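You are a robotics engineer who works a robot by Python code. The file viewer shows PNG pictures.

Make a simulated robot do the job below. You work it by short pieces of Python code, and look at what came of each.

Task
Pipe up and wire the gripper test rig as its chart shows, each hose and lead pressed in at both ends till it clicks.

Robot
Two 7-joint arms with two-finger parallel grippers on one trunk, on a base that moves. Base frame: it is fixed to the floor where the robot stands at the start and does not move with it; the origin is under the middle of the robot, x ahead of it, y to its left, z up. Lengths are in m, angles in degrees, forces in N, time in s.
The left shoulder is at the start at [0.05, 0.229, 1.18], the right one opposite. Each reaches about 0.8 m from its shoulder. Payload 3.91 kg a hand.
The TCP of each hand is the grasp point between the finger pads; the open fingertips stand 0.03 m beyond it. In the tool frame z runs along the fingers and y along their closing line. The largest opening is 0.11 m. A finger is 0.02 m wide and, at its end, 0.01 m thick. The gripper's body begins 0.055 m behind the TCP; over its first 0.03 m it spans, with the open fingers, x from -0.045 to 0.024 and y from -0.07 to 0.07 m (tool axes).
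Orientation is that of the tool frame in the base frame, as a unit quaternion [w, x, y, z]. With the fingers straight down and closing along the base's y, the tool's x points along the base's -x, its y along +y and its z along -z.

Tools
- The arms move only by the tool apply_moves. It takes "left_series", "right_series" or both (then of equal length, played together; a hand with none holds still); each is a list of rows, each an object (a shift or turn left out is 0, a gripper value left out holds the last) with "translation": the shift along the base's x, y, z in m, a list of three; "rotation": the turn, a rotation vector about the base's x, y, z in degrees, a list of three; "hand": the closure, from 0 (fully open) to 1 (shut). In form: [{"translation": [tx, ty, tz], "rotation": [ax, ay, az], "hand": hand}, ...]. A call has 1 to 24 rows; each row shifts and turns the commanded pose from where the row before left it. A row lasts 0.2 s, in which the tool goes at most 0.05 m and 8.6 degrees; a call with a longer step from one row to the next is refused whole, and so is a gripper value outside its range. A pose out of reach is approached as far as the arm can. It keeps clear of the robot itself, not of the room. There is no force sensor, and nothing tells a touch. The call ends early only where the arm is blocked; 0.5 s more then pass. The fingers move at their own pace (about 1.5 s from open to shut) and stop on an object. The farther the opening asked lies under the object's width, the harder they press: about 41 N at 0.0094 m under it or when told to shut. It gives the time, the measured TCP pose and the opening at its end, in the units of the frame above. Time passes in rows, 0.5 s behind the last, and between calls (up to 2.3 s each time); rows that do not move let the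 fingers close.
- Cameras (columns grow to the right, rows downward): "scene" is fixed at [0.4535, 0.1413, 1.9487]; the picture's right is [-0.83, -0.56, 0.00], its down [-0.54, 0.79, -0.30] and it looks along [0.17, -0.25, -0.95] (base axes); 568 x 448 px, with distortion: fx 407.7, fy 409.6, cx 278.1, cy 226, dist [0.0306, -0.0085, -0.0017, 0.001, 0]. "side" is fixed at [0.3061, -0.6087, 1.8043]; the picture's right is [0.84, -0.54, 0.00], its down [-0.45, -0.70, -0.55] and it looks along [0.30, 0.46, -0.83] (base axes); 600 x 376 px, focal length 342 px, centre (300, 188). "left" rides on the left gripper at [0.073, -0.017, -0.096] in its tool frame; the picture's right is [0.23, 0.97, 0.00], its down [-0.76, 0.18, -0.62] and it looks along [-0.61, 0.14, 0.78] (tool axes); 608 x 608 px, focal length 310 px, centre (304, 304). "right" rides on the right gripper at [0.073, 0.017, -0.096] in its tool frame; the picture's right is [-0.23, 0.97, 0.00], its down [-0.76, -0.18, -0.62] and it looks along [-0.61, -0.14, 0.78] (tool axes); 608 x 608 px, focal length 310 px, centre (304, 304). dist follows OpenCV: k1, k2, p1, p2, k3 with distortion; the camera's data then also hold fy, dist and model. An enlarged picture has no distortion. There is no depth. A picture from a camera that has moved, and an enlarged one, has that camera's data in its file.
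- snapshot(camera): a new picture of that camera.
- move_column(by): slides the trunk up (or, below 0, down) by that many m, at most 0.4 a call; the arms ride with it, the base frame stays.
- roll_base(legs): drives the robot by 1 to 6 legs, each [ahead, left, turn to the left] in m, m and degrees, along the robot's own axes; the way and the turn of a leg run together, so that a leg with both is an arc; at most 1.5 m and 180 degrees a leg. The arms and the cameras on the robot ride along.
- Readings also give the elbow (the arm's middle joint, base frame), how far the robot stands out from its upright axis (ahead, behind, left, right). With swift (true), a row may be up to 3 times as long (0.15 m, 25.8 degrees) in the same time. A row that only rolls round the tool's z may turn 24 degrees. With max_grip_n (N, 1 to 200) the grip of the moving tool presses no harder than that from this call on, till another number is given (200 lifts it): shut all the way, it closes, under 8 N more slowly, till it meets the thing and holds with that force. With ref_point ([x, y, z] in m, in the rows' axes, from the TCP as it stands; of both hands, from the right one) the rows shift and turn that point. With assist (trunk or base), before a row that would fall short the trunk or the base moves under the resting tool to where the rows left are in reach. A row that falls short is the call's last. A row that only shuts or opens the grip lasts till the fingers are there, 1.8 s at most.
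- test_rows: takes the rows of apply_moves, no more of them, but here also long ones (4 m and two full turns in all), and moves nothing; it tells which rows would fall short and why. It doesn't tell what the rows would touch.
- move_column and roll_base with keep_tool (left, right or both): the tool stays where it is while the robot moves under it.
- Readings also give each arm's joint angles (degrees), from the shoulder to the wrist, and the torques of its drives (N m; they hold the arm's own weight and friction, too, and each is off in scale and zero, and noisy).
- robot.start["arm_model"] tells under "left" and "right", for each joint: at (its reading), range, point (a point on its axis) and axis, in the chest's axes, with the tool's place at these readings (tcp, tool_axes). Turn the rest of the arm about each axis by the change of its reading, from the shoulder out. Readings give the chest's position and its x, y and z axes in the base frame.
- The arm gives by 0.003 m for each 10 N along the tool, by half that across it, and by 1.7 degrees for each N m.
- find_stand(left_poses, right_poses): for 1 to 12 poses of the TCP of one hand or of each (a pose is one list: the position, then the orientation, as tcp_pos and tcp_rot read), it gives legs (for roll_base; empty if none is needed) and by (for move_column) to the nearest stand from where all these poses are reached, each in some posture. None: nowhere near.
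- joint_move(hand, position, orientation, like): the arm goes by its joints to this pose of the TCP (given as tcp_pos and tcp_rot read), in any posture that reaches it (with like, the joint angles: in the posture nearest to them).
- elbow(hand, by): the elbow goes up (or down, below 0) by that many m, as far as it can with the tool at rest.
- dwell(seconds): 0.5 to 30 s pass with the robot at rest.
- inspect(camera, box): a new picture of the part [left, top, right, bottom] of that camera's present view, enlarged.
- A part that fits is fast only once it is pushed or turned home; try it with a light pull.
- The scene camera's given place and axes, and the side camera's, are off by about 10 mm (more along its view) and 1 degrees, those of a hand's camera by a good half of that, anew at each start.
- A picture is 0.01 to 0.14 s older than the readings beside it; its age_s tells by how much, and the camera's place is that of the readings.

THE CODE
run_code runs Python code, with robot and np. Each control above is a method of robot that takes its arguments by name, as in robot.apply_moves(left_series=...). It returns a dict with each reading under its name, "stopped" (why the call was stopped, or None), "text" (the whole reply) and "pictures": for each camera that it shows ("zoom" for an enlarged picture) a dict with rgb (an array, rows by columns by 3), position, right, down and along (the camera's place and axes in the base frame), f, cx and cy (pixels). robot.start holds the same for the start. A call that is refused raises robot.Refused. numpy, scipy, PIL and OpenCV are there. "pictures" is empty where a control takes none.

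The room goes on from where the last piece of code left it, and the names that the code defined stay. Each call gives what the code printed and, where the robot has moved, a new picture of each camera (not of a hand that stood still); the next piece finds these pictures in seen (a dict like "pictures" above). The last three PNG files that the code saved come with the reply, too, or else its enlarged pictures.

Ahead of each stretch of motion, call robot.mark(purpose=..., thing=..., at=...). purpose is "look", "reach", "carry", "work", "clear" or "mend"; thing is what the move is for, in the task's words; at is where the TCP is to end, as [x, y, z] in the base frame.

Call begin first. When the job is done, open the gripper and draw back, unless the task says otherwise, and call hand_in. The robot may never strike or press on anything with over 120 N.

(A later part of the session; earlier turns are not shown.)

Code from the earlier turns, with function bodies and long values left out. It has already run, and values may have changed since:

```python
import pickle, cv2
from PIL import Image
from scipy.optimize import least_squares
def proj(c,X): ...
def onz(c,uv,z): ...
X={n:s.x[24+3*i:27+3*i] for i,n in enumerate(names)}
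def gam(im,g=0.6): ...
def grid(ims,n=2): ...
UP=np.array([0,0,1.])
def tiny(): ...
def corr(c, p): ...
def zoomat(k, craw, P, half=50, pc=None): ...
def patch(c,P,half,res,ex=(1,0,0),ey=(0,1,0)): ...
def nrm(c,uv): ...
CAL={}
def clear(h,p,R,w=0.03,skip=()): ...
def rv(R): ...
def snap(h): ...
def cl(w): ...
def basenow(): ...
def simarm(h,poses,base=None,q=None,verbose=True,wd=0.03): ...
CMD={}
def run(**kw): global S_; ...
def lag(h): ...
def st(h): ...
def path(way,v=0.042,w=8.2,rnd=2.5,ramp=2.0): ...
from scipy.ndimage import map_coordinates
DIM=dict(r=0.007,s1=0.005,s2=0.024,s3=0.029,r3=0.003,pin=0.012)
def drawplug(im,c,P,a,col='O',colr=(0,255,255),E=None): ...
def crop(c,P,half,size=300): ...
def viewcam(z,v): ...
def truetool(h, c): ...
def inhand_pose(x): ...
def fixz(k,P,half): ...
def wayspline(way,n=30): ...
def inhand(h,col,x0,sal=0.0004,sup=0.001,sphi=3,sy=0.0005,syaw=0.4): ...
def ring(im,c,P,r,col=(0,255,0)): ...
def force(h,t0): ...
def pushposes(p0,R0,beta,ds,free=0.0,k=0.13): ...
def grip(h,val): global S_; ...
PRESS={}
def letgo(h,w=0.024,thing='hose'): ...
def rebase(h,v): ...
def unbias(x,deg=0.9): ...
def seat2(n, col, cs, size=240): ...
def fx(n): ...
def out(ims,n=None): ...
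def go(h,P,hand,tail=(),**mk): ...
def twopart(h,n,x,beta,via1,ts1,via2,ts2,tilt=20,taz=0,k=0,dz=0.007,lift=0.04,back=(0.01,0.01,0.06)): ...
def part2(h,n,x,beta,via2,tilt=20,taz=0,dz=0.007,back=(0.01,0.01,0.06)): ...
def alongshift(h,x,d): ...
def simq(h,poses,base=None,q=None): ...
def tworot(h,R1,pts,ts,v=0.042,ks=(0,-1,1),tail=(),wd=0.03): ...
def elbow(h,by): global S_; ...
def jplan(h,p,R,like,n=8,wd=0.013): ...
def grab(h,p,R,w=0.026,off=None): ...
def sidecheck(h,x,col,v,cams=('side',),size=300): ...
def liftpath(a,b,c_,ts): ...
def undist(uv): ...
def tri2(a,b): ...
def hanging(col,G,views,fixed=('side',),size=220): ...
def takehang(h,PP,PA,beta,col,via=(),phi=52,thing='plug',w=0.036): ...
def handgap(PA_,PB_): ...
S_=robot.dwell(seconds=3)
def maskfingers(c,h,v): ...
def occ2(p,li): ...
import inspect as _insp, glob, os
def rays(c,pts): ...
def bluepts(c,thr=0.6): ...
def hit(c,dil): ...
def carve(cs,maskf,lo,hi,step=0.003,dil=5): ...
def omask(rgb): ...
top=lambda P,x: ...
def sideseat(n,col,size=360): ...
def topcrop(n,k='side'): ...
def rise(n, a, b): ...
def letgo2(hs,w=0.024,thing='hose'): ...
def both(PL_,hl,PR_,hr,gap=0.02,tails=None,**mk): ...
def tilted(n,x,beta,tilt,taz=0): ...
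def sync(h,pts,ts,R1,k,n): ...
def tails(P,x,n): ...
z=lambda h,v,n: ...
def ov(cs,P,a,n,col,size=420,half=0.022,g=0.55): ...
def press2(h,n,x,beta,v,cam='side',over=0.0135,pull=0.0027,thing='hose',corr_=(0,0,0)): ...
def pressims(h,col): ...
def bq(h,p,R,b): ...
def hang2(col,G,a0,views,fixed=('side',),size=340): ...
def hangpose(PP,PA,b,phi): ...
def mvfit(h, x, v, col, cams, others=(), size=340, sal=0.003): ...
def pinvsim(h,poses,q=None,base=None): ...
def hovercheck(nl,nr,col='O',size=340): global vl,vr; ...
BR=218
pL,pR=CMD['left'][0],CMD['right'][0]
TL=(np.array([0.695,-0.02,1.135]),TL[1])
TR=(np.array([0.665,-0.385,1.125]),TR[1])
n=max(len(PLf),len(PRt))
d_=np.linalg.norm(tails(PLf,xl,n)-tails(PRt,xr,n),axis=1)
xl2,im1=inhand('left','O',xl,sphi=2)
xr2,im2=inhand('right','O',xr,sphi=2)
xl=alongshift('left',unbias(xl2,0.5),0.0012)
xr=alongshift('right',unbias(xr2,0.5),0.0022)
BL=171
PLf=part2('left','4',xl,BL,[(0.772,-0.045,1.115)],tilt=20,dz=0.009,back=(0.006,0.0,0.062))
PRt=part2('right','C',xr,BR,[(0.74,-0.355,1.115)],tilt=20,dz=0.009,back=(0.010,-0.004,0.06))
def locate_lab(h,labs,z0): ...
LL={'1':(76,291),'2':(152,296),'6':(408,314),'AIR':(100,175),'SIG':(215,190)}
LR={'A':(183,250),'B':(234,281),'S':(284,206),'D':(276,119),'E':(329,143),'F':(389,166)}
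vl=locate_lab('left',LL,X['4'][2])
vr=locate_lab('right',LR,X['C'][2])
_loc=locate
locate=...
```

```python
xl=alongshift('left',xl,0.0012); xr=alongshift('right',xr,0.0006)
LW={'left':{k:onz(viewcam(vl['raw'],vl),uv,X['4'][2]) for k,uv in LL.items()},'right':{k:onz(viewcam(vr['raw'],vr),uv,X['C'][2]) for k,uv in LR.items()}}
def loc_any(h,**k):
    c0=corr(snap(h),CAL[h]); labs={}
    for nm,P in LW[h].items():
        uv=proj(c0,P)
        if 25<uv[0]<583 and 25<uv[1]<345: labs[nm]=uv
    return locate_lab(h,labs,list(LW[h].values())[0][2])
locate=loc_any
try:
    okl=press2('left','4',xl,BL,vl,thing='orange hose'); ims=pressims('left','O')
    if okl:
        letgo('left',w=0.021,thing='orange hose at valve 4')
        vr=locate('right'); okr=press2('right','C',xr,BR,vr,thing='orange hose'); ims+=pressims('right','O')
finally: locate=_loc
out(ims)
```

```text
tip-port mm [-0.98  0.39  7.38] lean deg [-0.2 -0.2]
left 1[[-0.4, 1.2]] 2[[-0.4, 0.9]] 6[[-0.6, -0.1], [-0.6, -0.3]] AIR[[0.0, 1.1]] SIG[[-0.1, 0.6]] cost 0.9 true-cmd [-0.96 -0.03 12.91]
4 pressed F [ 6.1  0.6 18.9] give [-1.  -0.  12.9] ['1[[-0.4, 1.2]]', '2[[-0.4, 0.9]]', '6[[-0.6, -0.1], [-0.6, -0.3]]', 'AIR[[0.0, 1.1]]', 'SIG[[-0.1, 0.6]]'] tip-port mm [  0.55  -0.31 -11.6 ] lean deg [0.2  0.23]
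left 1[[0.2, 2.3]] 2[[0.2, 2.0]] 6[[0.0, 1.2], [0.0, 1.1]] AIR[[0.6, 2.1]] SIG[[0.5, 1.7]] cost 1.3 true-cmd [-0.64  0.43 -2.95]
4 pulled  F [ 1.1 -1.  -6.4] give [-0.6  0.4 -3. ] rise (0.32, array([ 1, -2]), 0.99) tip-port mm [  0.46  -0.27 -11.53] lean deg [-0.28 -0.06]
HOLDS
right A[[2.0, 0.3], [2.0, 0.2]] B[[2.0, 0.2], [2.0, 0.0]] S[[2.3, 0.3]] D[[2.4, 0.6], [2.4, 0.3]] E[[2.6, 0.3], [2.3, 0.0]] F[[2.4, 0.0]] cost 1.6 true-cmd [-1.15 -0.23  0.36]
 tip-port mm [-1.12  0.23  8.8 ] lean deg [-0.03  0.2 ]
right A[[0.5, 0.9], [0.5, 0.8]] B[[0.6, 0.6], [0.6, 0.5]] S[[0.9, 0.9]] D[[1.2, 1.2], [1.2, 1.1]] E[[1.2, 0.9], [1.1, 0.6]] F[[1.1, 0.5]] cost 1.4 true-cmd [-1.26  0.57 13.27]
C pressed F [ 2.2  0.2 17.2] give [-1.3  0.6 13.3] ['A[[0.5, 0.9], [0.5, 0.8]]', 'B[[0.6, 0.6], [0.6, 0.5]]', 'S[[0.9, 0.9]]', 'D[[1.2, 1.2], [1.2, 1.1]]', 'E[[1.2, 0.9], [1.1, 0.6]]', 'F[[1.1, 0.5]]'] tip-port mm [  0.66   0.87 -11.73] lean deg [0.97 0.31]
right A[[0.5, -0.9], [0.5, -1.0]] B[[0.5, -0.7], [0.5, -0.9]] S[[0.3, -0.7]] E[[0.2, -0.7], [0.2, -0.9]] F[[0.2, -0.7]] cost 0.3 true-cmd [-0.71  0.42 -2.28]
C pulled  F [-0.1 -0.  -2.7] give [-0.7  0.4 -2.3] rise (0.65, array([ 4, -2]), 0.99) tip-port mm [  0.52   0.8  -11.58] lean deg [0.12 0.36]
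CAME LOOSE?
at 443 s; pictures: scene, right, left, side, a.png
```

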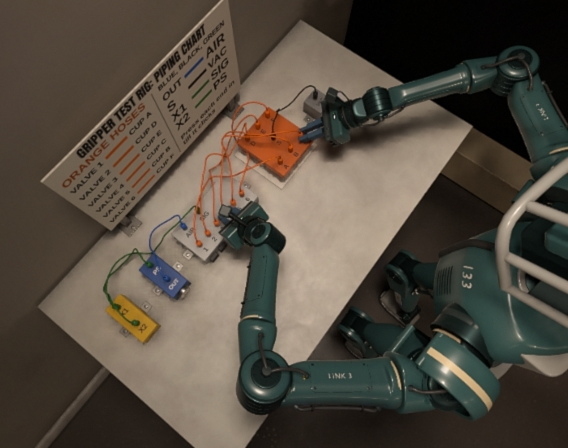

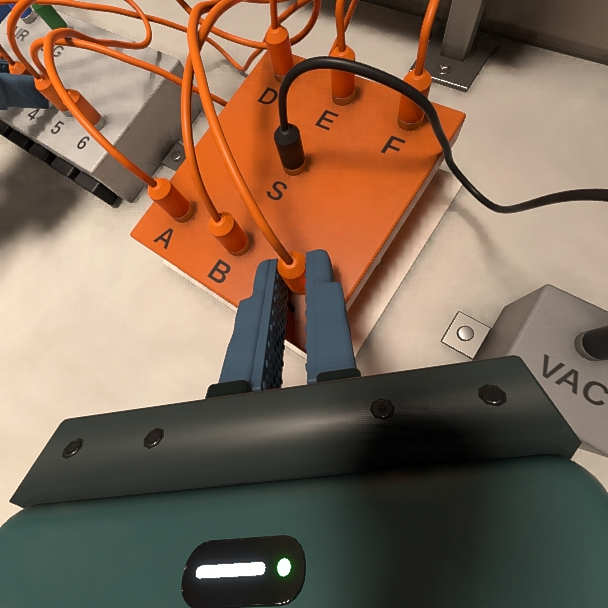

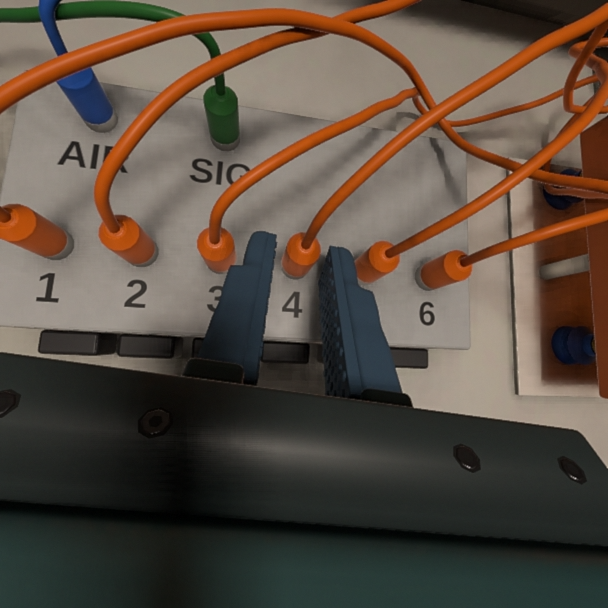

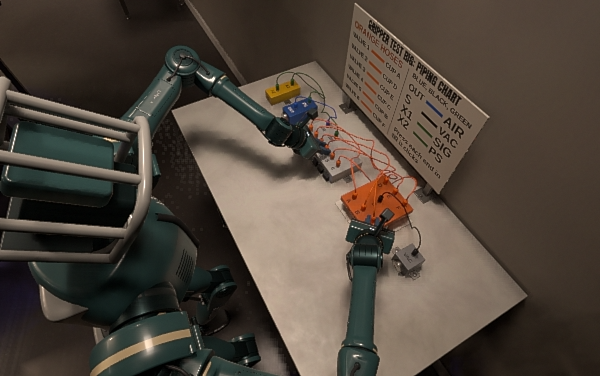

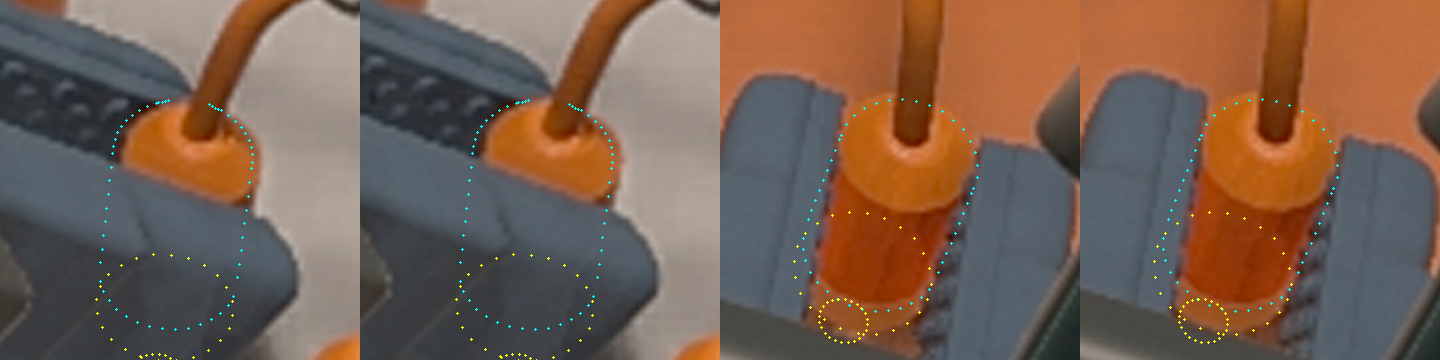

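```python
letgo('right',w=0.024,thing='orange hose at cup C')
def backoff(h,end,w0):
    p,R=CMD[h]; P=path(wayspline([CMD[h],(p-R[:,2]*0.05,R),(p-R[:,2]*0.085,R),(np.array(end),R)]),v=0.032); simarm(h,P,wd=w0); pinvsim(h,P)
    return P,[cl(w0) if np.linalg.norm(a-p)<0.055 else 0.0 for a,_ in P]
PLf,hl=backoff('left',(0.625,-0.01,1.075),0.021); PRt,hr=backoff('right',(0.585,-0.48,1.075),0.024)
n=max(len(PLf),len(PRt))+3; PLf+=[PLf[-1]]*(n-len(PLf)); PRt+=[PRt[-1]]*(n-len(PRt))
both(PLf,hl,PRt,hr,purpose='clear',thing='the finished rig',at=PRt[-1][0].tolist())
```

```text
left 8 rows; min margin [56. 71. 26. 12. 28. 48. 91.] end [ 111.   70. -107.  132. -126.   67.   71.] {'fing': ('plug4', 3, 0), 'body': ('plug2', 64, 0), 'cam': ('plug3', 111, 0), 'wrist': ('plug2', 114, 0)}
left pinv end [ 126.   67. -123.  132. -125.   62.   75.] elbow low [0.4527 0.2022 1.2282] margin 12.0
right 9 rows; min margin [ 79.  64.  49.  27.  57.  75. 155.] end [ 90.  73. -87. 117. -87.  40.  -2.] {'fing': ('plugC', 1, 0), 'body': ('plugC', 67, 0), 'cam': ('plugC', 112, 0), 'wrist': ('plugVAC', 114, 0)}
right pinv end [ 98.  73. -96. 117. -85.  37.  -3.] elbow low [ 0.3629 -0.6524  1.164 ] margin 27.0
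handgap 0.229
test: every row is in reach
t 446.4 left [0.6252, -0.0101, 1.0749] lag [ 0.2 -0.1 -0.1] [ 0.15 -0.05  0.01] w 0.1099 q [125.7, 66.3, -123.2, 132.3, -125.5, 62.0, 75.3] elb [0.3622, 0.2781, 1.2497] cz 1.1741
t 446.4 right [0.5839, -0.4804, 1.0769] lag [-1.1 -0.4  1.9] [ 0.2  -0.36  0.1 ] w 0.11 q [98.6, 73.6, -97.2, 117.7, -85.0, 36.4, -3.1] elb [0.2087, -0.7344, 1.1872] cz 1.1741
at 446 s; pictures: scene, right, left, side
```

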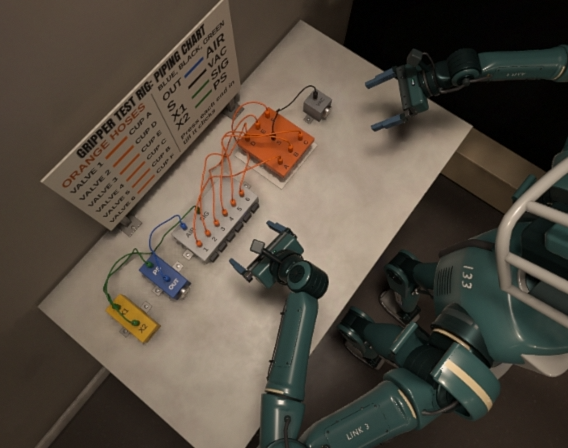

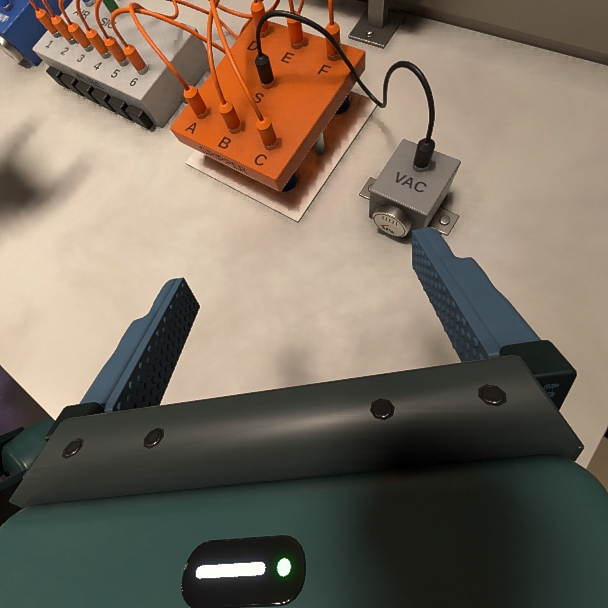

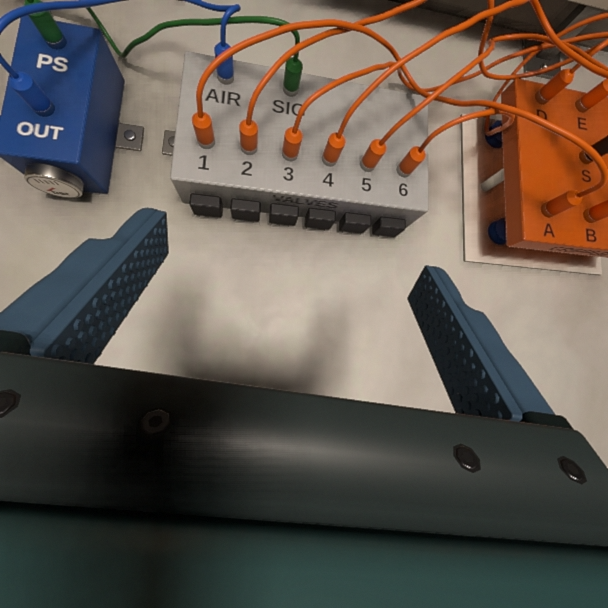

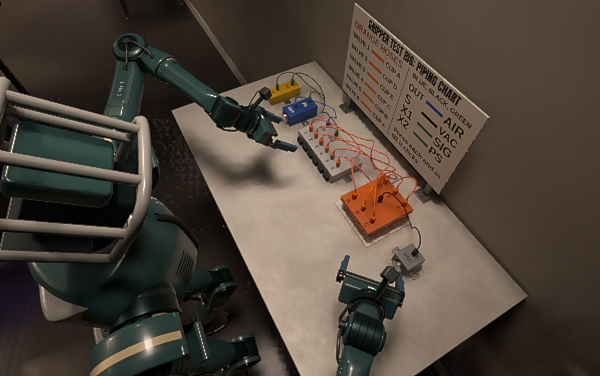

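```python
COL={**{n:'O' for n in '123456ABCDEF'},'AIR':'B','OUT':'B','S':'K','VAC':'K','SIG':'G','PS':'G','X1':'G','X2':'G'}
ims=[]
for n,col in COL.items():
    i=seat2(n,col,fx(n),size=280)[1]; cv2.putText(i,n,(5,25),0,0.8,(0,255,0),2); ims.append(i)
Image.fromarray(grid(ims,5)).save('a.png')
vl=locate('left',verbose=False); vr=locate('right',verbose=False); ims=[]
for h,v,ns in (('left',vl,['1','2','3','4','5','6','AIR','SIG','OUT']),('right',vr,['A','B','C','S','VAC','F'])):
    for n in ns:
        c=zoomat(h,v['raw'],X[n]+UP*0.008,50); i=gam(crop(viewcam(c,v),X[n]+UP*0.008,0.018,280)['rgb'],0.7).copy(); cv2.putText(i,n,(5,25),0,0.8,(0,255,0),2); ims.append(i)
Image.fromarray(grid(ims,5)).save('b.png')
z1=robot.inspect(camera='scene',box=[30,0,350,300])['pictures']['zoom']['rgb']; Image.fromarray(z1).resize((z1.shape[1]*2,z1.shape[0]*2),Image.LANCZOS).save('c.png')
```

```text
seat 1 [ 0.25  0.11 -0.19] [45, 59] 0.58
seat 2 [ 0.32  0.07 -0.08] [46, 58] 0.5
seat 3 [-0.16 -0.09 -0.09] [44, 57] 0.67
seat 4 [ 0.84 -0.26  0.01] [46, 55] 0.44
seat 5 [ 0.75 -0.32  0.04] [47, 54] 0.43
seat 6 [ 0.31 -0.25 -0.02] [48, 51] 0.51
seat A [0. 0. 0.] [0, 0] 0.0
seat B [0. 0. 0.] [0, 0] 0.0
seat C [0. 0. 0.] [0, 0] 0.0
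seat D [ 1.4  -0.03 -0.18] [6, 6] 0.63
seat E [ 1.8  -0.11 -3.32] [6, 17] 1.34
seat F [ 1.13  0.51 -1.01] [7, 17] 0.67
seat AIR [ 0.88 -0.51 -1.27] [40, 27] 1.37
seat OUT [ 0.03  0.05 -0.52] [23, 30] 1.66
seat S [ 0.76 -0.33 -0.21] [30, 46] 1.13
seat VAC [ 0.88  0.12 -0.05] [42, 40] 0.73
seat SIG [ 0.22  0.05 -1.44] [18, 45] 1.43
seat PS [ 0.89  0.23 -0.53] [48, 52] 1.3
seat X1 [ 1.24  0.18 -0.73] [44, 59] 2.48
seat X2 [ 0.8   0.48 -0.76] [39, 58] 2.71
at 446 s; pictures: a.png, b.png, c.png
```

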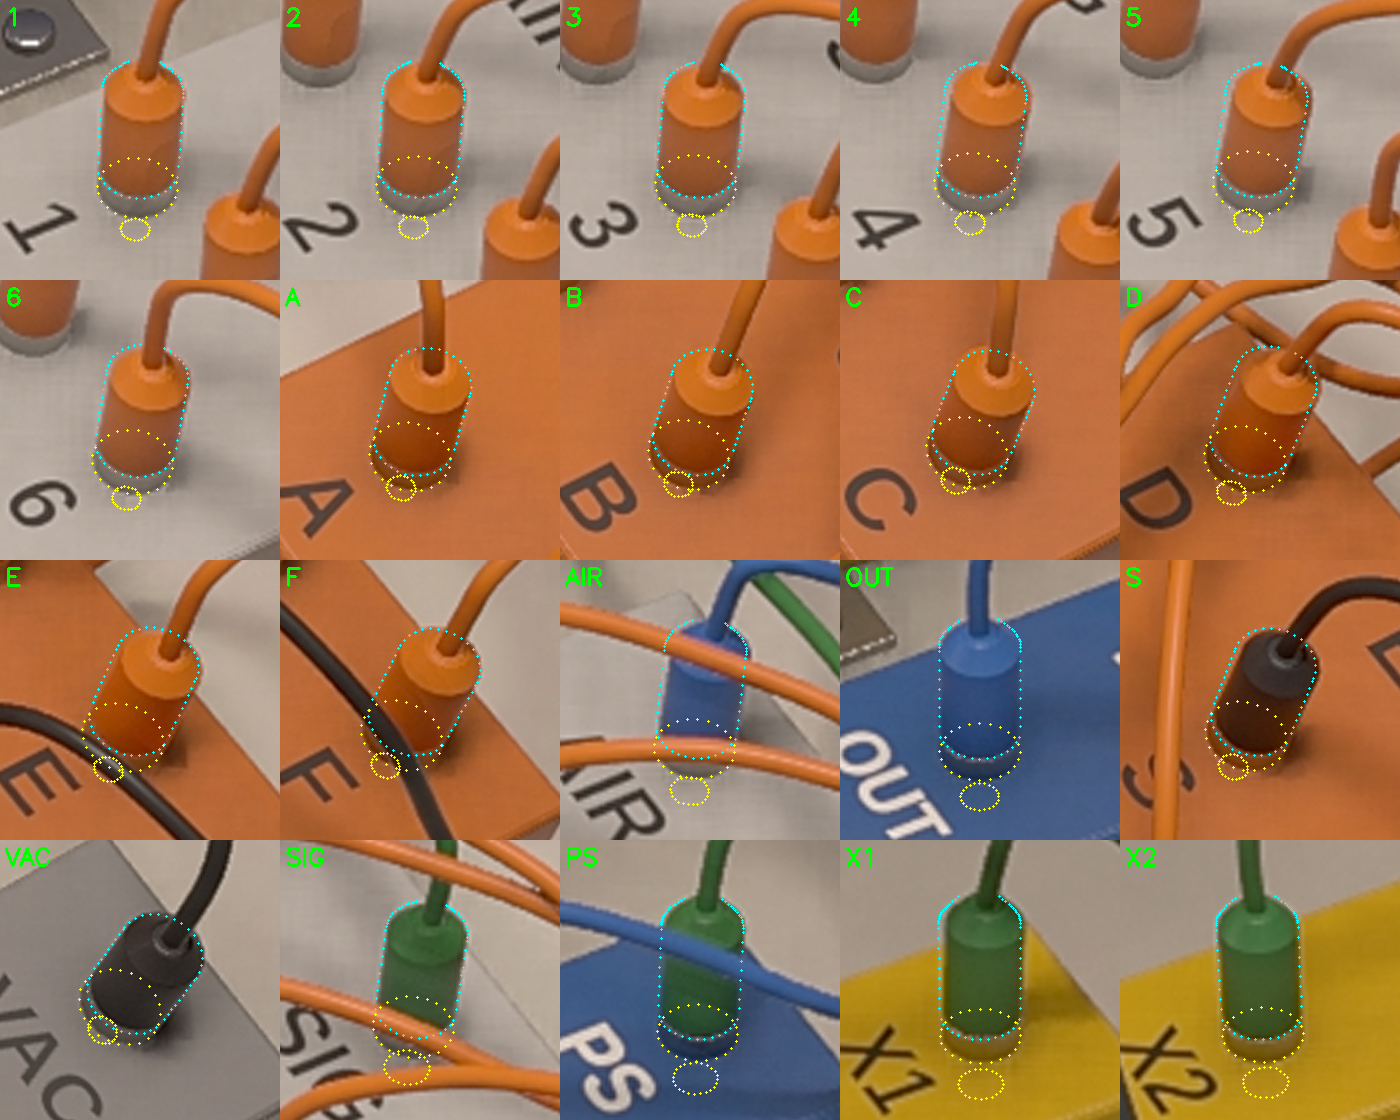

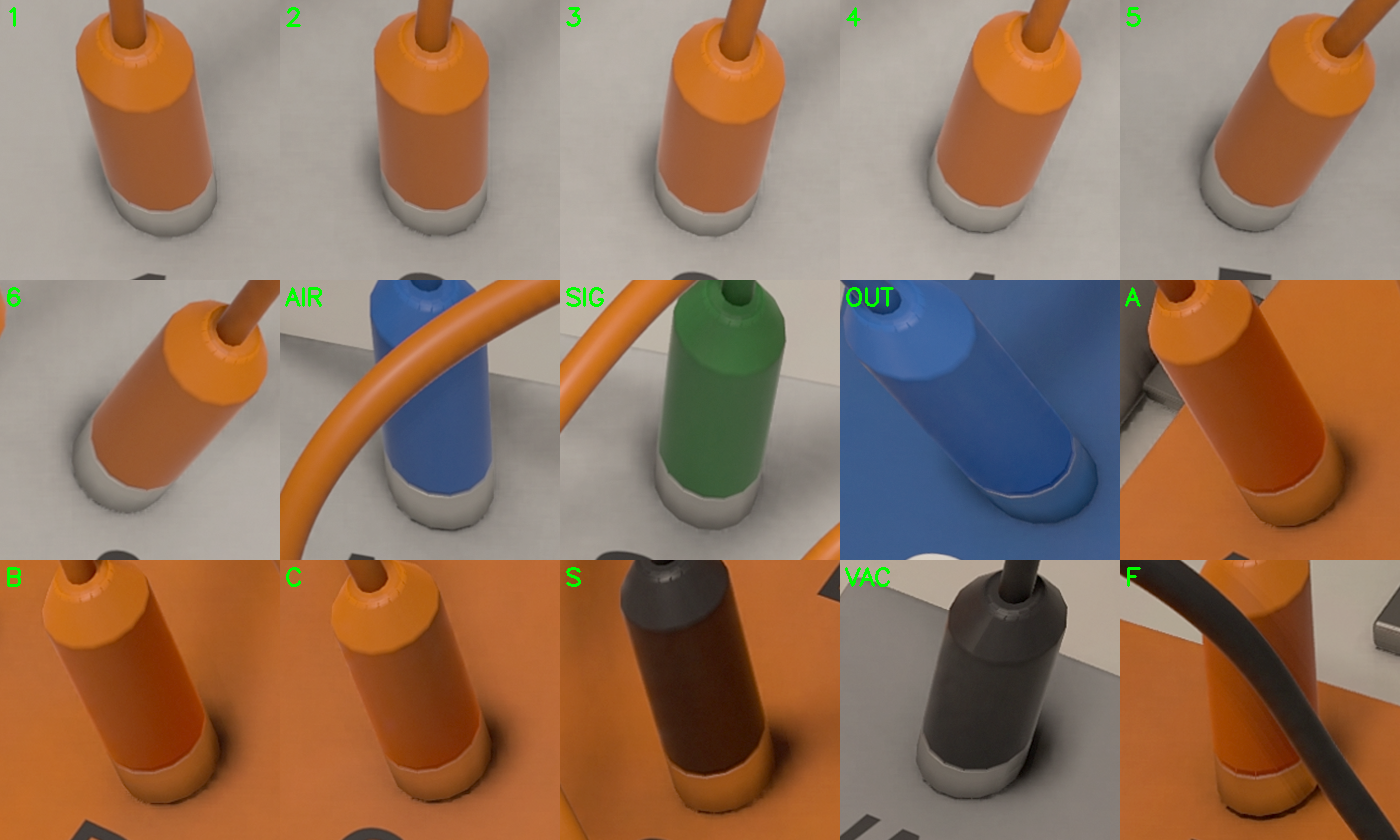

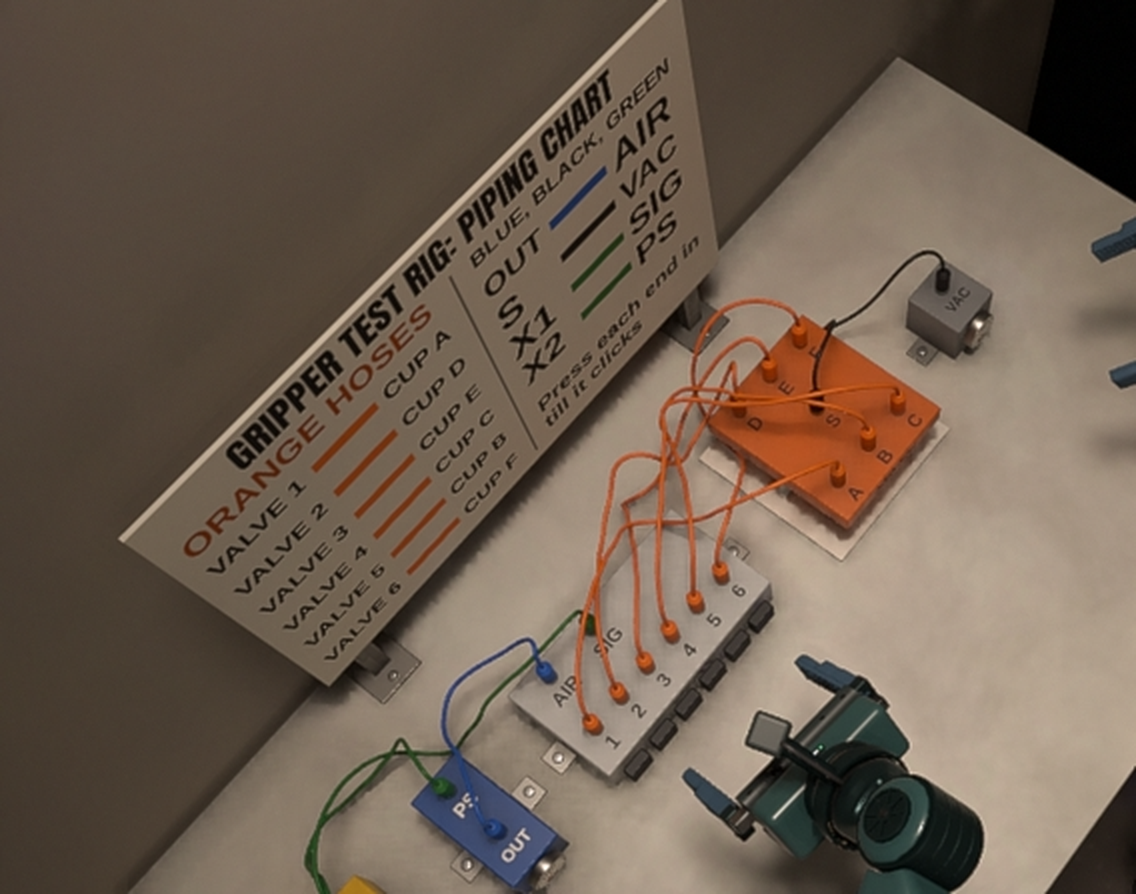

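```python
vr=loc_any('right'); vl=loc_any('left')
def shoulder(n,cs):
    x=X[n]+UP*DIM['s2']; x0=x.copy()
    for rng in (0.0016,0.0008):
        obs=[]
        for c in cs:
            gimg=cv2.GaussianBlur(c['rgb'][...,1].astype(np.float32),(0,0),1.0); d=c['C']-x; az=np.arctan2(d[1],d[0]); sc=c['f']/np.linalg.norm(d); H,W=gimg.shape
            for t in az+np.radians(np.linspace(-62,62,15)):
                e=np.array([np.cos(t),np.sin(t),0])*0.007; e2=np.array([np.cos(t+0.02),np.sin(t+0.02),0])*0.007
                p=proj(c,x+e); tg=proj(c,x+e2)-p; nn=np.array([tg[1],-tg[0]])/np.linalg.norm(tg); nn*=np.sign(nn@(p-proj(c,x)))
                if not(8<p[0]<W-8 and 8<p[1]<H-8): continue
                ts=np.arange(-rng*sc,rng*sc,0.25); pr=map_coordinates(gimg,[p[1]-0.5+ts*nn[1],p[0]-0.5+ts*nn[0]],order=1); g=-np.gradient(pr); i=np.argmax(g)
                if 0<i<len(g)-1 and 8<pr[:i].max()-pr[i:].min()<70: obs.append((c,e,p+ts[i]*nn,nn,sc))
        s=least_squares(lambda y:np.r_[[(proj(c,y+e)-p)@nn/sc/0.0001 for c,e,p,nn,sc in obs],(y-x0)/0.003],x,loss='cauchy',x_scale=1e-3); x=s.x
    print(n,np.round((x-x0)*1e3,2),len(obs),'sd',np.round(np.sqrt(np.diag(np.linalg.inv(s.jac.T@s.jac)))*1e3,2))
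ims=[]
for n in 'ABCDEF':
    cs=fx(n)+[viewcam(c,v) for v in (vr,vl) for c in [zoomat(v['k'],v['raw'],X[n]+UP*0.016,50)] if c is not None]; shoulder(n,cs)
    if n in 'CDEF':
        c=viewcam(zoomat('right',vr['raw'],X[n]+UP*0.006,50),vr); ims.append(gam(crop(c,X[n]+UP*0.002,0.012,340)['rgb'],0.7))
for n in '123456': shoulder(n,fx(n)+[viewcam(c,v) for v in (vr,vl) for c in [zoomat(v['k'],v['raw'],X[n]+UP*0.016,50)] if c is not None])
out(ims)
```

```text
right A[[1.2, 2.1], [1.2, 2.0]] B[[1.4, 1.8], [1.4, 1.7]] S[[1.7, 2.1]] E[[2.0, 2.1]] F[[2.0, 1.7]] cost 1.5 true-cmd [-1.47  0.29 -0.2 ]
left 1[[0.9, 1.8], [0.9, 1.8]] 2[[1.1, 1.7], [0.9, 1.7]] 6[[1.1, 1.4], [1.1, 1.2]] AIR[[1.2, 2.0]] SIG[[1.2, 1.7]] cost 1.2 true-cmd [-0.84 -0.5  -0.07]
A [ 0.76  0.79 -0.11] 57 sd [0.05 0.04 0.04]
B [1.03 0.4  0.05] 45 sd [0.05 0.04 0.05]
C [1.01 1.02 0.1 ] 43 sd [0.06 0.04 0.06]
D [ 0.88 -0.52 -0.04] 37 sd [0.09 0.06 0.06]
E [ 0.87 -0.87 -0.25] 50 sd [0.06 0.05 0.04]
F [0.68 0.25 0.37] 39 sd [0.06 0.04 0.06]
1 [ 0.34 -0.1   0.12] 53 sd [0.05 0.06 0.05]
2 [ 0.45 -0.14  0.21] 52 sd [0.05 0.07 0.05]
3 [-0.22 -0.33 -0.05] 52 sd [0.04 0.05 0.03]
4 [ 1.3  -0.59  0.09] 53 sd [0.05 0.05 0.04]
5 [ 1.26 -0.57  0.2 ] 51 sd [0.05 0.04 0.05]
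6 [ 0.61 -0.42 -0.05] 54 sd [0.04 0.03 0.03]
at 446 s; pictures: a.png
```

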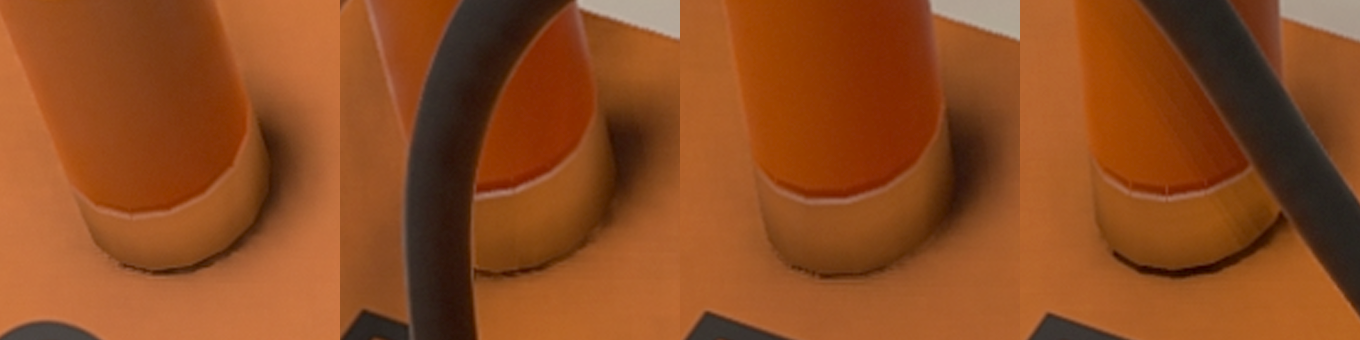

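```python
src=_insp.getsource(shoulder).replace("c['rgb'][...,1]","c['rgb'].mean(2)").replace('8<pr[:i].max()','4<pr[:i].max()'); exec(src.replace('def shoulder','def shoulder2'))
for n in ('AIR','OUT','SIG','PS','X1','X2','S','VAC','F','E'):
    shoulder2(n,fx(n)+[viewcam(c,v) for v in (vr,vl) for c in [zoomat(v['k'],v['raw'],X[n]+UP*0.016,50)] if c is not None])
def kmask(rgb): return rgb.max(2)<70
G=np.array([0.82,-0.39,0.99]); cs=[fixz('scene',G,50),fixz('side',G,50),viewcam(zoomat('right',vr['raw'],G,130),vr)]
HK=carve(cs,kmask,(0.74,-0.50,0.90),(0.90,-0.28,1.07),step=0.002,dil=3)
for y in np.arange(-0.29,-0.49,-0.015):
    q=HK[(HK[:,1]<=y)&(HK[:,1]>y-0.015)]
    if len(q): print(round(y,3),np.median(q,0),q.std(0),len(q))
print(X['F'],X['E'],X['S'],X['C'])
out([cv2.resize(gam(c['rgb'],0.8),None,fx=450/c['rgb'].shape[0],fy=450/c['rgb'].shape[0])[:450,:450] if c['rgb'].shape[0]==c['rgb'].shape[1] else cv2.resize(gam(crop(c,G,0.085,450)['rgb'],0.8),(450,450)) for c in cs])
```

```text
AIR [ 1.29 -0.8  -0.29] 34 sd [0.09 0.07 0.11]
OUT [ 0.2   0.04 -0.31] 42 sd [0.06 0.08 0.09]
SIG [ 0.1  -0.34 -0.21] 14 sd [0.39 0.15 0.41]
PS [0.79 0.09 0.29] 24 sd [0.07 0.09 0.1 ]
X1 [ 3.79  3.78 -3.73] 14 sd [0.11 0.19 0.17]
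X2 [ 0.46  0.22 -0.64] 18 sd [0.08 0.23 0.19]
S [ 1.08 -0.66  0.33] 20 sd [0.14 0.18 0.17]
VAC [ 1.5   0.1  -0.12] 15 sd [0.2  0.11 0.29]
F [0.69 0.26 0.4 ] 39 sd [0.06 0.04 0.06]
E [ 0.79 -0.9  -0.18] 50 sd [0.06 0.06 0.05]
-0.29 [ 0.786 -0.3    0.97 ] [0.0102 0.0028 0.0136] 419
-0.305 [ 0.788 -0.308  1.005] [0.0056 0.0047 0.0234] 130
-0.32 [ 0.794 -0.328  1.018] [0.0038 0.0041 0.0061] 66
-0.335 [ 0.802 -0.346  1.012] [0.0085 0.0042 0.0256] 145
-0.35 [ 0.808 -0.36   0.998] [0.0113 0.0041 0.0364] 257
-0.365 [ 0.824 -0.372  0.948] [0.0106 0.0044 0.0302] 830
-0.38 [ 0.812 -0.388  0.964] [0.0181 0.0039 0.0315] 622
-0.395 [ 0.818 -0.402  0.94 ] [0.0268 0.0044 0.0407] 379
-0.41 [ 0.796 -0.42   0.98 ] [0.0198 0.0037 0.0288] 117
-0.425 [ 0.76  -0.432  1.05 ] [0.0179 0.0044 0.0257] 186
-0.44 [ 0.778 -0.45   1.016] [0.0079 0.004  0.0174] 139
-0.455 [ 0.772 -0.46   1.01 ] [0.0044 0.0042 0.0058] 137
[ 0.8346 -0.3477  0.9586] [ 0.837  -0.3033  0.9586] [ 0.7832 -0.3004  0.9586] [ 0.7228 -0.3416  0.9586]
at 446 s; pictures: a.png
```

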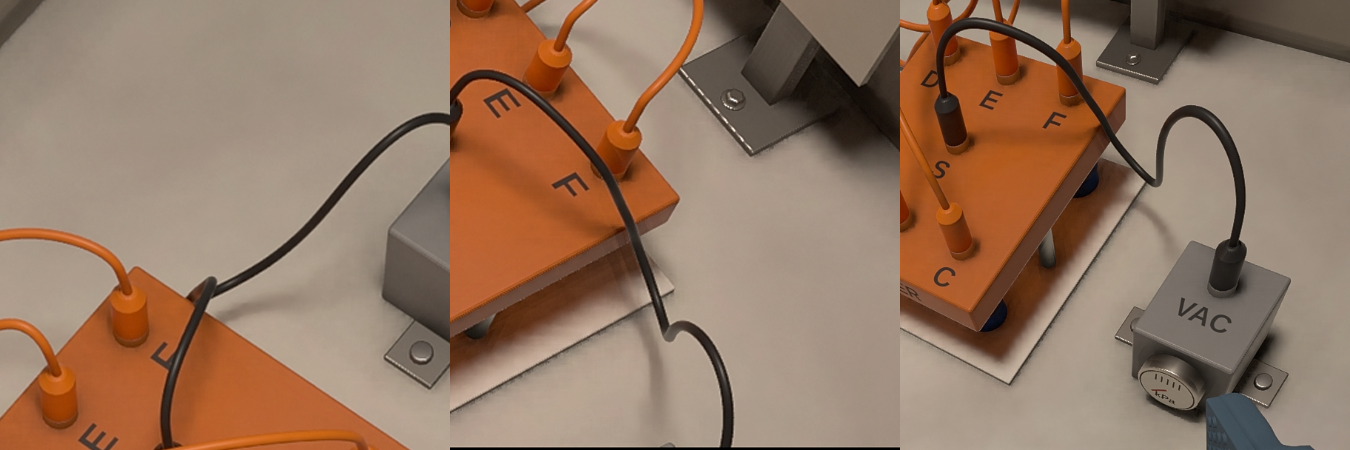

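```python
rebase('right',vr); BF=213; PF=X['F']+np.array([0.0005,0.0002,0.0004])
pf,Rf,u=hangpose(PF,-UP,BF,43); print(pf,clear('right',pf,Rf,0.024,skip=('plugF',)),bq('right',pf,Rf,basenow()))
P=tworot('right',Rf,[pf+u*0.12+UP*0.10,pf+u*0.045+UP*0.085,pf+u*0.012+UP*0.052],[0.7,1,1],tail=[(pf,Rf)],wd=0.024,v=0.032); pinvsim('right',P+[(pf,Rf)])
go('right',P,cl(0.026),[(pf,Rf)],purpose='mend',thing='orange plug at cup F, 0.4 mm proud',at=pf.tolist())
LW['right'].update(); vr=loc_any('right'); tiny()
```

```text
[ 0.8242 -0.3546  0.9924] {'fing': ('plate', 5), 'body': ('plugC', 25), 'cam': ('chart', 95), 'wrist': ('plugC', 57)} 37(j7 -11)
tau 3 score 11 right 12 rows; min margin [ 69.  38.  48.  28.  78.  68. 160.] end [ 88.  15. -95.  48. -80.  42. -12.] {'fing': ('plugF', 2, 11), 'body': ('plugC', 25, 11), 'cam': ('chart', 95, 11), 'wrist': ('plugC', 57, 11)}
elbow low [ 0.4368 -0.5341  1.1599]
right pinv end [ 88.  15. -96.  48. -79.  42. -12.] elbow low [ 0.4369 -0.534   1.1612] margin 28.0
test: every row is in reach
t 449.2 right [0.8155, -0.361, 1.0443] lag [ 1.3  0.1 -0.1] [-0.26 -0.15  0.09] w 0.026 q [93.2, 18.7, -95.5, 53.8, -79.4, 45.4, -8.4] elb [0.4292, -0.5504, 1.1915] cz 1.1764
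right D[[1.5, 1.7], [1.5, 1.5]] cost 1.1 true-cmd [ 0.66 -1.31  0.58]
at 449 s; pictures: scene, right, side, t.png
```

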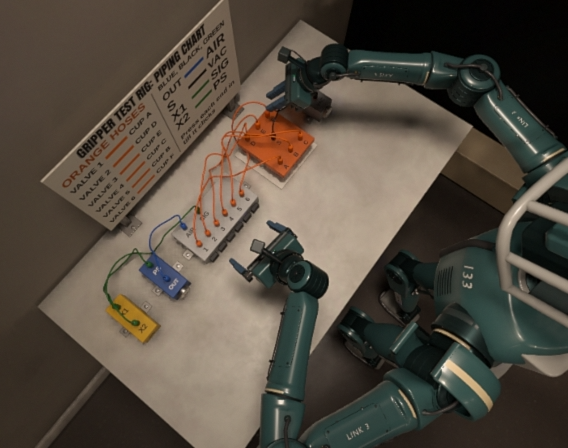

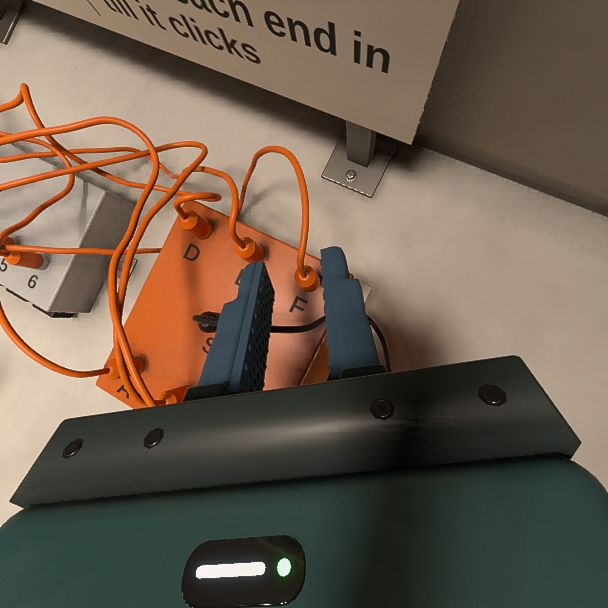

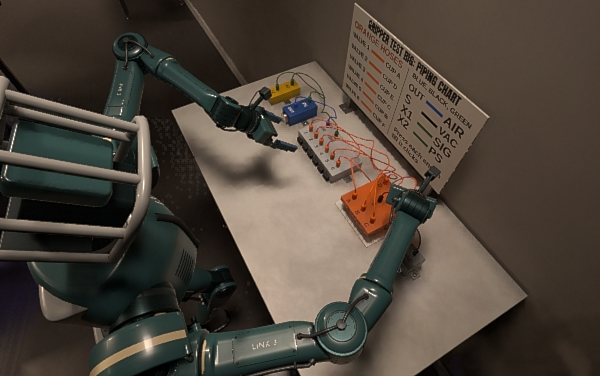

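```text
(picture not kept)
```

```python
ims=[]
TOP={'D':(0.88,-0.52,-0.04),'E':(0.85,-0.88,-0.22),'F':(0.68,0.25,0.38)}
for n in 'DEF':
    c=viewcam(zoomat('right',vr['raw'],X[n]+UP*0.016,50),vr); d_=np.array(TOP[n])/1e3; a=-(UP*0.024+d_*[0.5,0.5,0]); a/=np.linalg.norm(a); P_=X[n]+d_*[0.5,0.5,1]
    k=crop(c,X[n]+UP*0.016,0.016,340); im=drawplug(gam(k['rgb'],0.7).copy(),k,P_,a,'O'); ring(im,k,X[n]+d_+UP*0.024,0.007); ims.append(im)
print(np.round([proj(k,P_+e*0.001)-proj(k,P_) for e in np.eye(3)],1).tolist()); out(ims)
```

```text
[[3.9, -9.1], [-9.0, -3.7], [-1.3, -1.3]]
at 449 s; pictures: a.png
```

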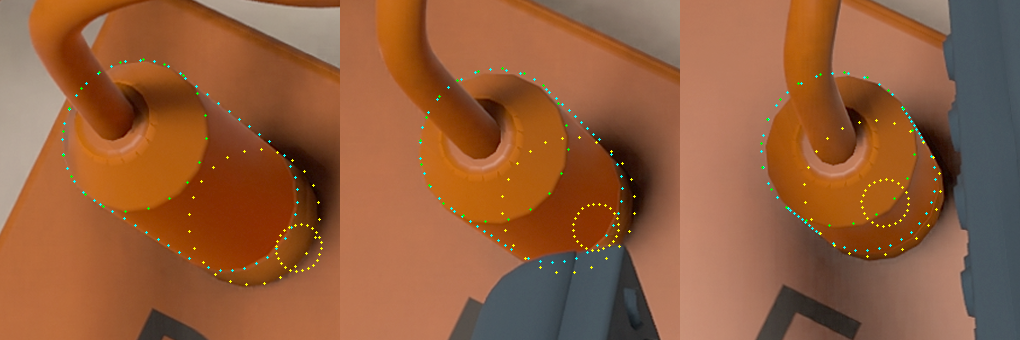

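```python
CMD['right']=(vr['tool'][0]+np.array([0.0001,0.0003,0]),CMD['right'][1])
P=path(wayspline([CMD['right'],(pf+u*0.003+UP*0.025,Rf),(pf+UP*0.008,Rf),(pf,Rf)]),v=0.014)
go('right',P,cl(0.026),purpose='mend',thing='orange plug at cup F',at=pf.tolist())
c=snap('right'); zc=corr(zoomat('right',c,X['F']+UP*0.016,70),CAL['right']); x0=np.r_[Rf.T@(PF-pf),np.radians(43)/10,0]
xf,im=inhand('right','O',x0,sal=0.001,sup=0.002,sy=0.002); out([cv2.resize(gam(zc['rgb'],0.8),(340,340)),im,cv2.resize(gam(fixz('scene',X['F']+UP*0.02,47)['rgb'],0.8),(431,340))[:,45:385]])
```

```text
test: every row is in reach
t 450.6 right [0.8236, -0.3534, 0.9921] lag [-0.6  1.2 -0.3] [-0.02 -0.23  0.19] w 0.026 q [87.7, 15.4, -95.6, 48.7, -79.9, 41.3, -11.6] elb [0.4349, -0.5365, 1.1622] cz 1.1765
inhand phi 44.2 yaw 0.2  tip shift mm along 0.47 up 0.85 y 1.75 [25] 0.67
at 451 s; pictures: scene, right, side, a.png
```

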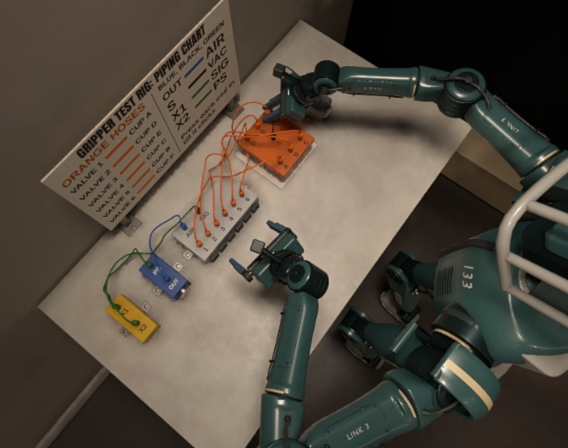

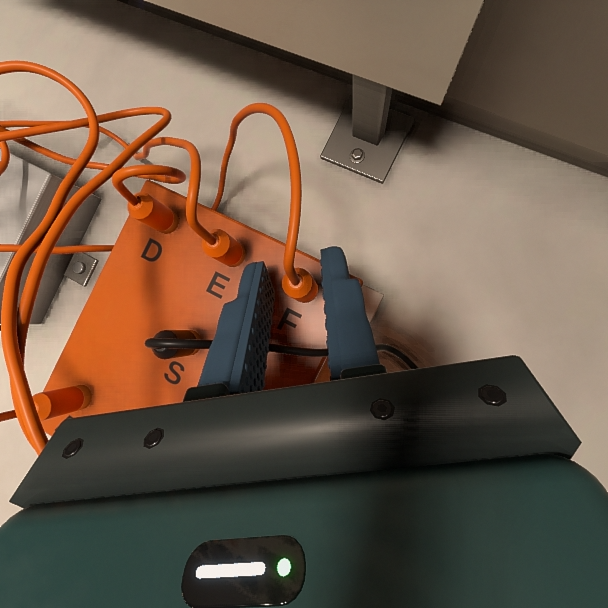

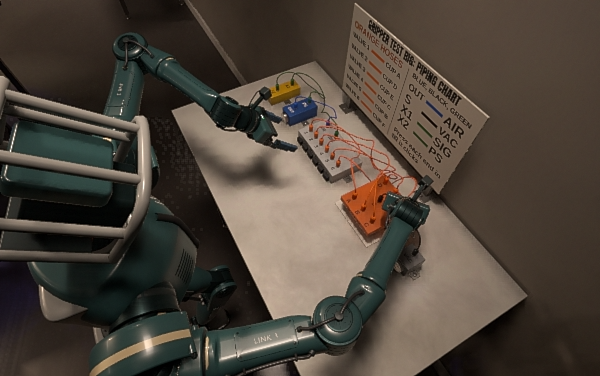

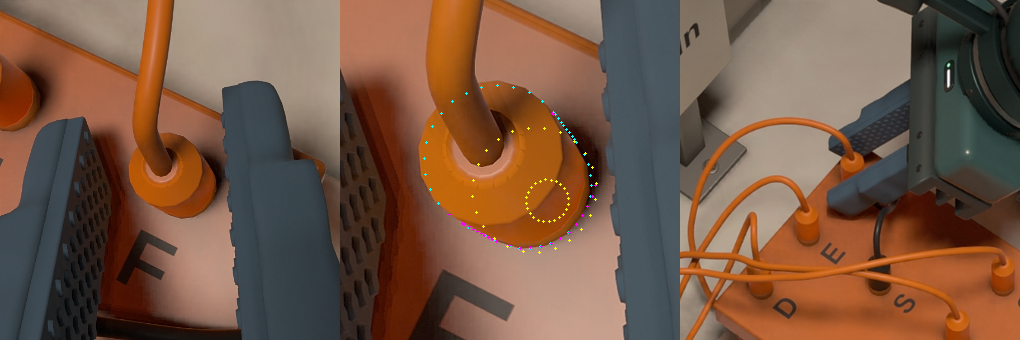

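```python
pf=CMD['right'][0]+Rf[:,1]*0.0013
run(right=([(pf,Rf)]*2,cl(0.026))); grip('right',1); st('right')
def refview(h,labs,z0):
    c=snap(h); c0=corr(c,CAL[h]); R_={}
    for nm,uv in labs.items():
        L=onz(c0,uv,z0); R_[nm]=(L,patch(corr(zoomat(h,c,L,50),CAL[h]),L,0.0075,0.0001))
    return dict(h=h,labs=R_,tool=truetool(h,c0))
def track(ref):
    h=ref['h']; c=snap(h); Ps=[];UV=[];nm_=[]; f=lambda im:cv2.GaussianBlur(im.astype(np.float32).max(2),(0,0),2)
    for nm,(L,(T,g)) in ref['labs'].items():
        zc=corr(zoomat(h,c,L,50),CAL[h]); I,gg=patch(zc,L,0.0125,0.0001); m=cv2.matchTemplate(f(I),f(T),cv2.TM_CCOEFF_NORMED); _,sc,_,(i,j)=cv2.minMaxLoc(m)
        if sc>0.8: Ps.append(L); UV.append(nrm(zc,proj(zc,L+np.array([gg[i]-g[0],gg[j]-g[0],0])))); nm_.append(nm)
    P=np.array(Ps).reshape(-1,3); uv=np.array(UV).reshape(-1,2)
    def res_(e):
        k=corr(c,CAL[h]+e); q=(P-k['C'])@k['R'].T
        return np.r_[((q[:,:2]/q[:,2:]-uv)/(0.00006/q[:,2:])).ravel(),e[:3]/0.002,e[3:]/np.radians(0.15)]
    s=least_squares(res_,np.zeros(6),x_scale=1e-3,loss='soft_l1',f_scale=2); tp,tR=truetool(h,corr(c,CAL[h]+s.x))
    tip=lambda p,R:(lambda P,a:p+R@(P+a*0.0115))(*inhand_pose(x0)); d=tip(tp,tR)-tip(*ref['tool'])
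    print(nm_,'cost %.1f'%s.cost,'tip moved mm',np.round(d*1e3,2),'turn',np.round(np.degrees(rv(tR@ref['tool'][1].T)),2)); return d
REF=refview('right',{'D':(146,251),'E':(213,286),'S':(168,373),'F':(290,321)},X['F'][2])
xg,im=inhand('right','O',x0,sal=0.001,sup=0.002); t0=np.array(S_['right_joint torques'])
robot.mark(purpose='mend',thing='lift the orange plug clear of cup F',at=(pf+UP*0.018).tolist())
run(right=([(pf+UP*d_,Rf) for d_ in (0.003,0.008,0.013,0.017,0.018)],1.0)); st('right'); dlift=track(REF)
xg2,im2=inhand('right','O',xg,sal=0.001,sup=0.002); out([im,im2])
```

```text
t 451.9 right [0.8231, -0.3552, 0.9912] lag [-1.8  0.5 -1.2] [-0.16 -0.12  0.13] w 0.0122 q [87.6, 15.4, -95.5, 48.4, -79.8, 41.4, -11.8] elb [0.4349, -0.5365, 1.1622] cz 1.1764
inhand phi 44.3 yaw 0.0  tip shift mm along -0.00 up 0.88 y 0.40 [5] 0.13
t 453.0 right [0.8247, -0.355, 1.01] lag [-0.2  0.7 -0.4] [-0.12 -0.11  0.03] w 0.0122 q [89.2, 15.4, -95.0, 48.5, -79.4, 43.0, -11.7] elb [0.4385, -0.5373, 1.1696] cz 1.1765
['D', 'E', 'S'] cost 0.4 tip moved mm [ 1.62 -0.75 17.14] turn [ 0.02 -0.07 -0.02]
inhand phi 44.5 yaw 0.0  tip shift mm along 0.11 up 3.51 y 1.46 [2] 0.3
at 453 s; pictures: scene, right, side, a.png
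```

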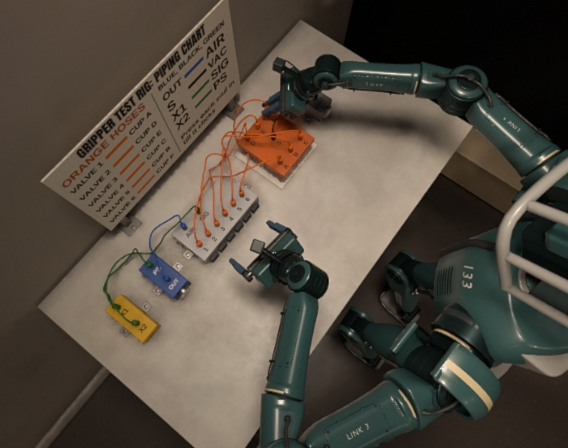

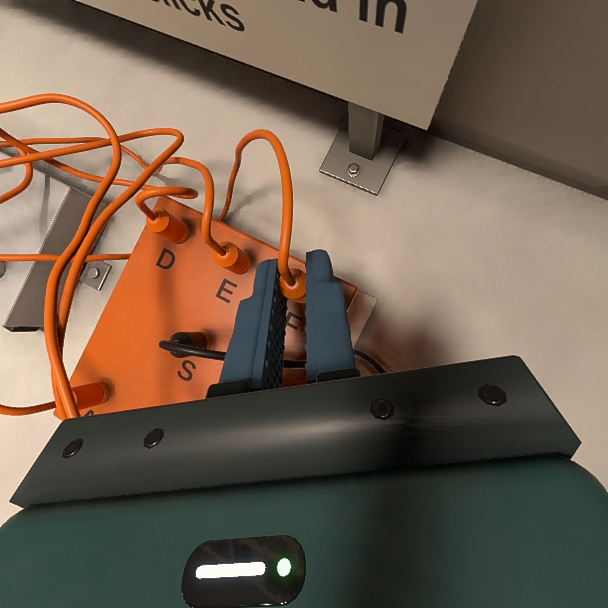

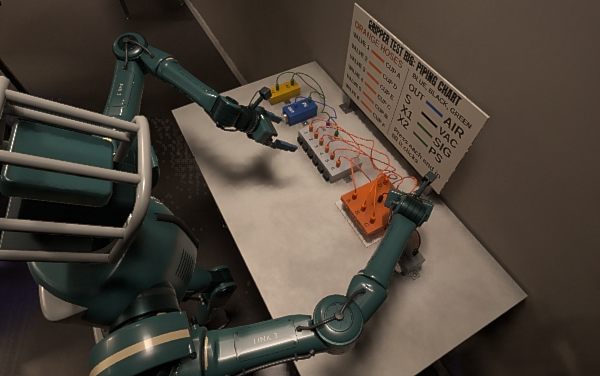

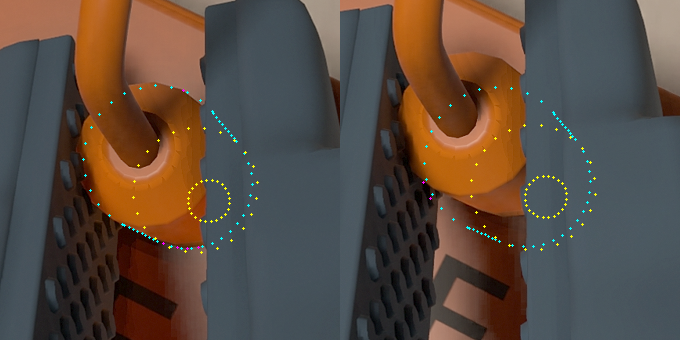

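```python
p,R=CMD['right']; H=dlift[2]+0.0004; p0=p-np.array([dlift[0]+0.0003,dlift[1]+0.0001,H]); t0=np.array(S_['right_joint torques'])
robot.mark(purpose='work',thing='orange hose into cup F',at=p0.tolist())
ds=[-H+0.0005]+list(np.arange(-H+0.003,0.0125,0.0038))+[0.0135,0.0135]
run(right=(pushposes(p0,R,BF,ds,k=0.10),1.0)); print('pressed',force('right',t0),lag('right')); d1=track(REF)
if d1[2]<0.0003:
    run(right=(pushposes(p0,R,BF,(0.0075,0.001,-0.0018,-0.0027),k=0.10),1.0)); print('pulled',force('right',t0),lag('right')); d2=track(REF)
PRESS['right']=dict(p0=p0,R=R,beta=BF,n='F',t0=t0); tiny()
```

```text
pressed [ 1.6 -1.5 17.8] (array([ 1.3, -0.9, 12.2]), array([ 0.44, -1.02, -0.02]))
['D', 'E', 'S', 'F'] cost 0.5 tip moved mm [-0.06  0.12 -0.7 ] turn [ 0.04  0.03 -0.07]
pulled [-0.6 -2.1 -1.8] (array([ 1.3, -0.9, -3.9]), array([-0.36,  0.2 , -0.1 ]))
['D', 'E', 'S', 'F'] cost 1.3 tip moved mm [-0.01 -0.01 -0.4 ] turn [ 0.05  0.05 -0.26]
at 456 s; pictures: scene, right, side, t.png
```

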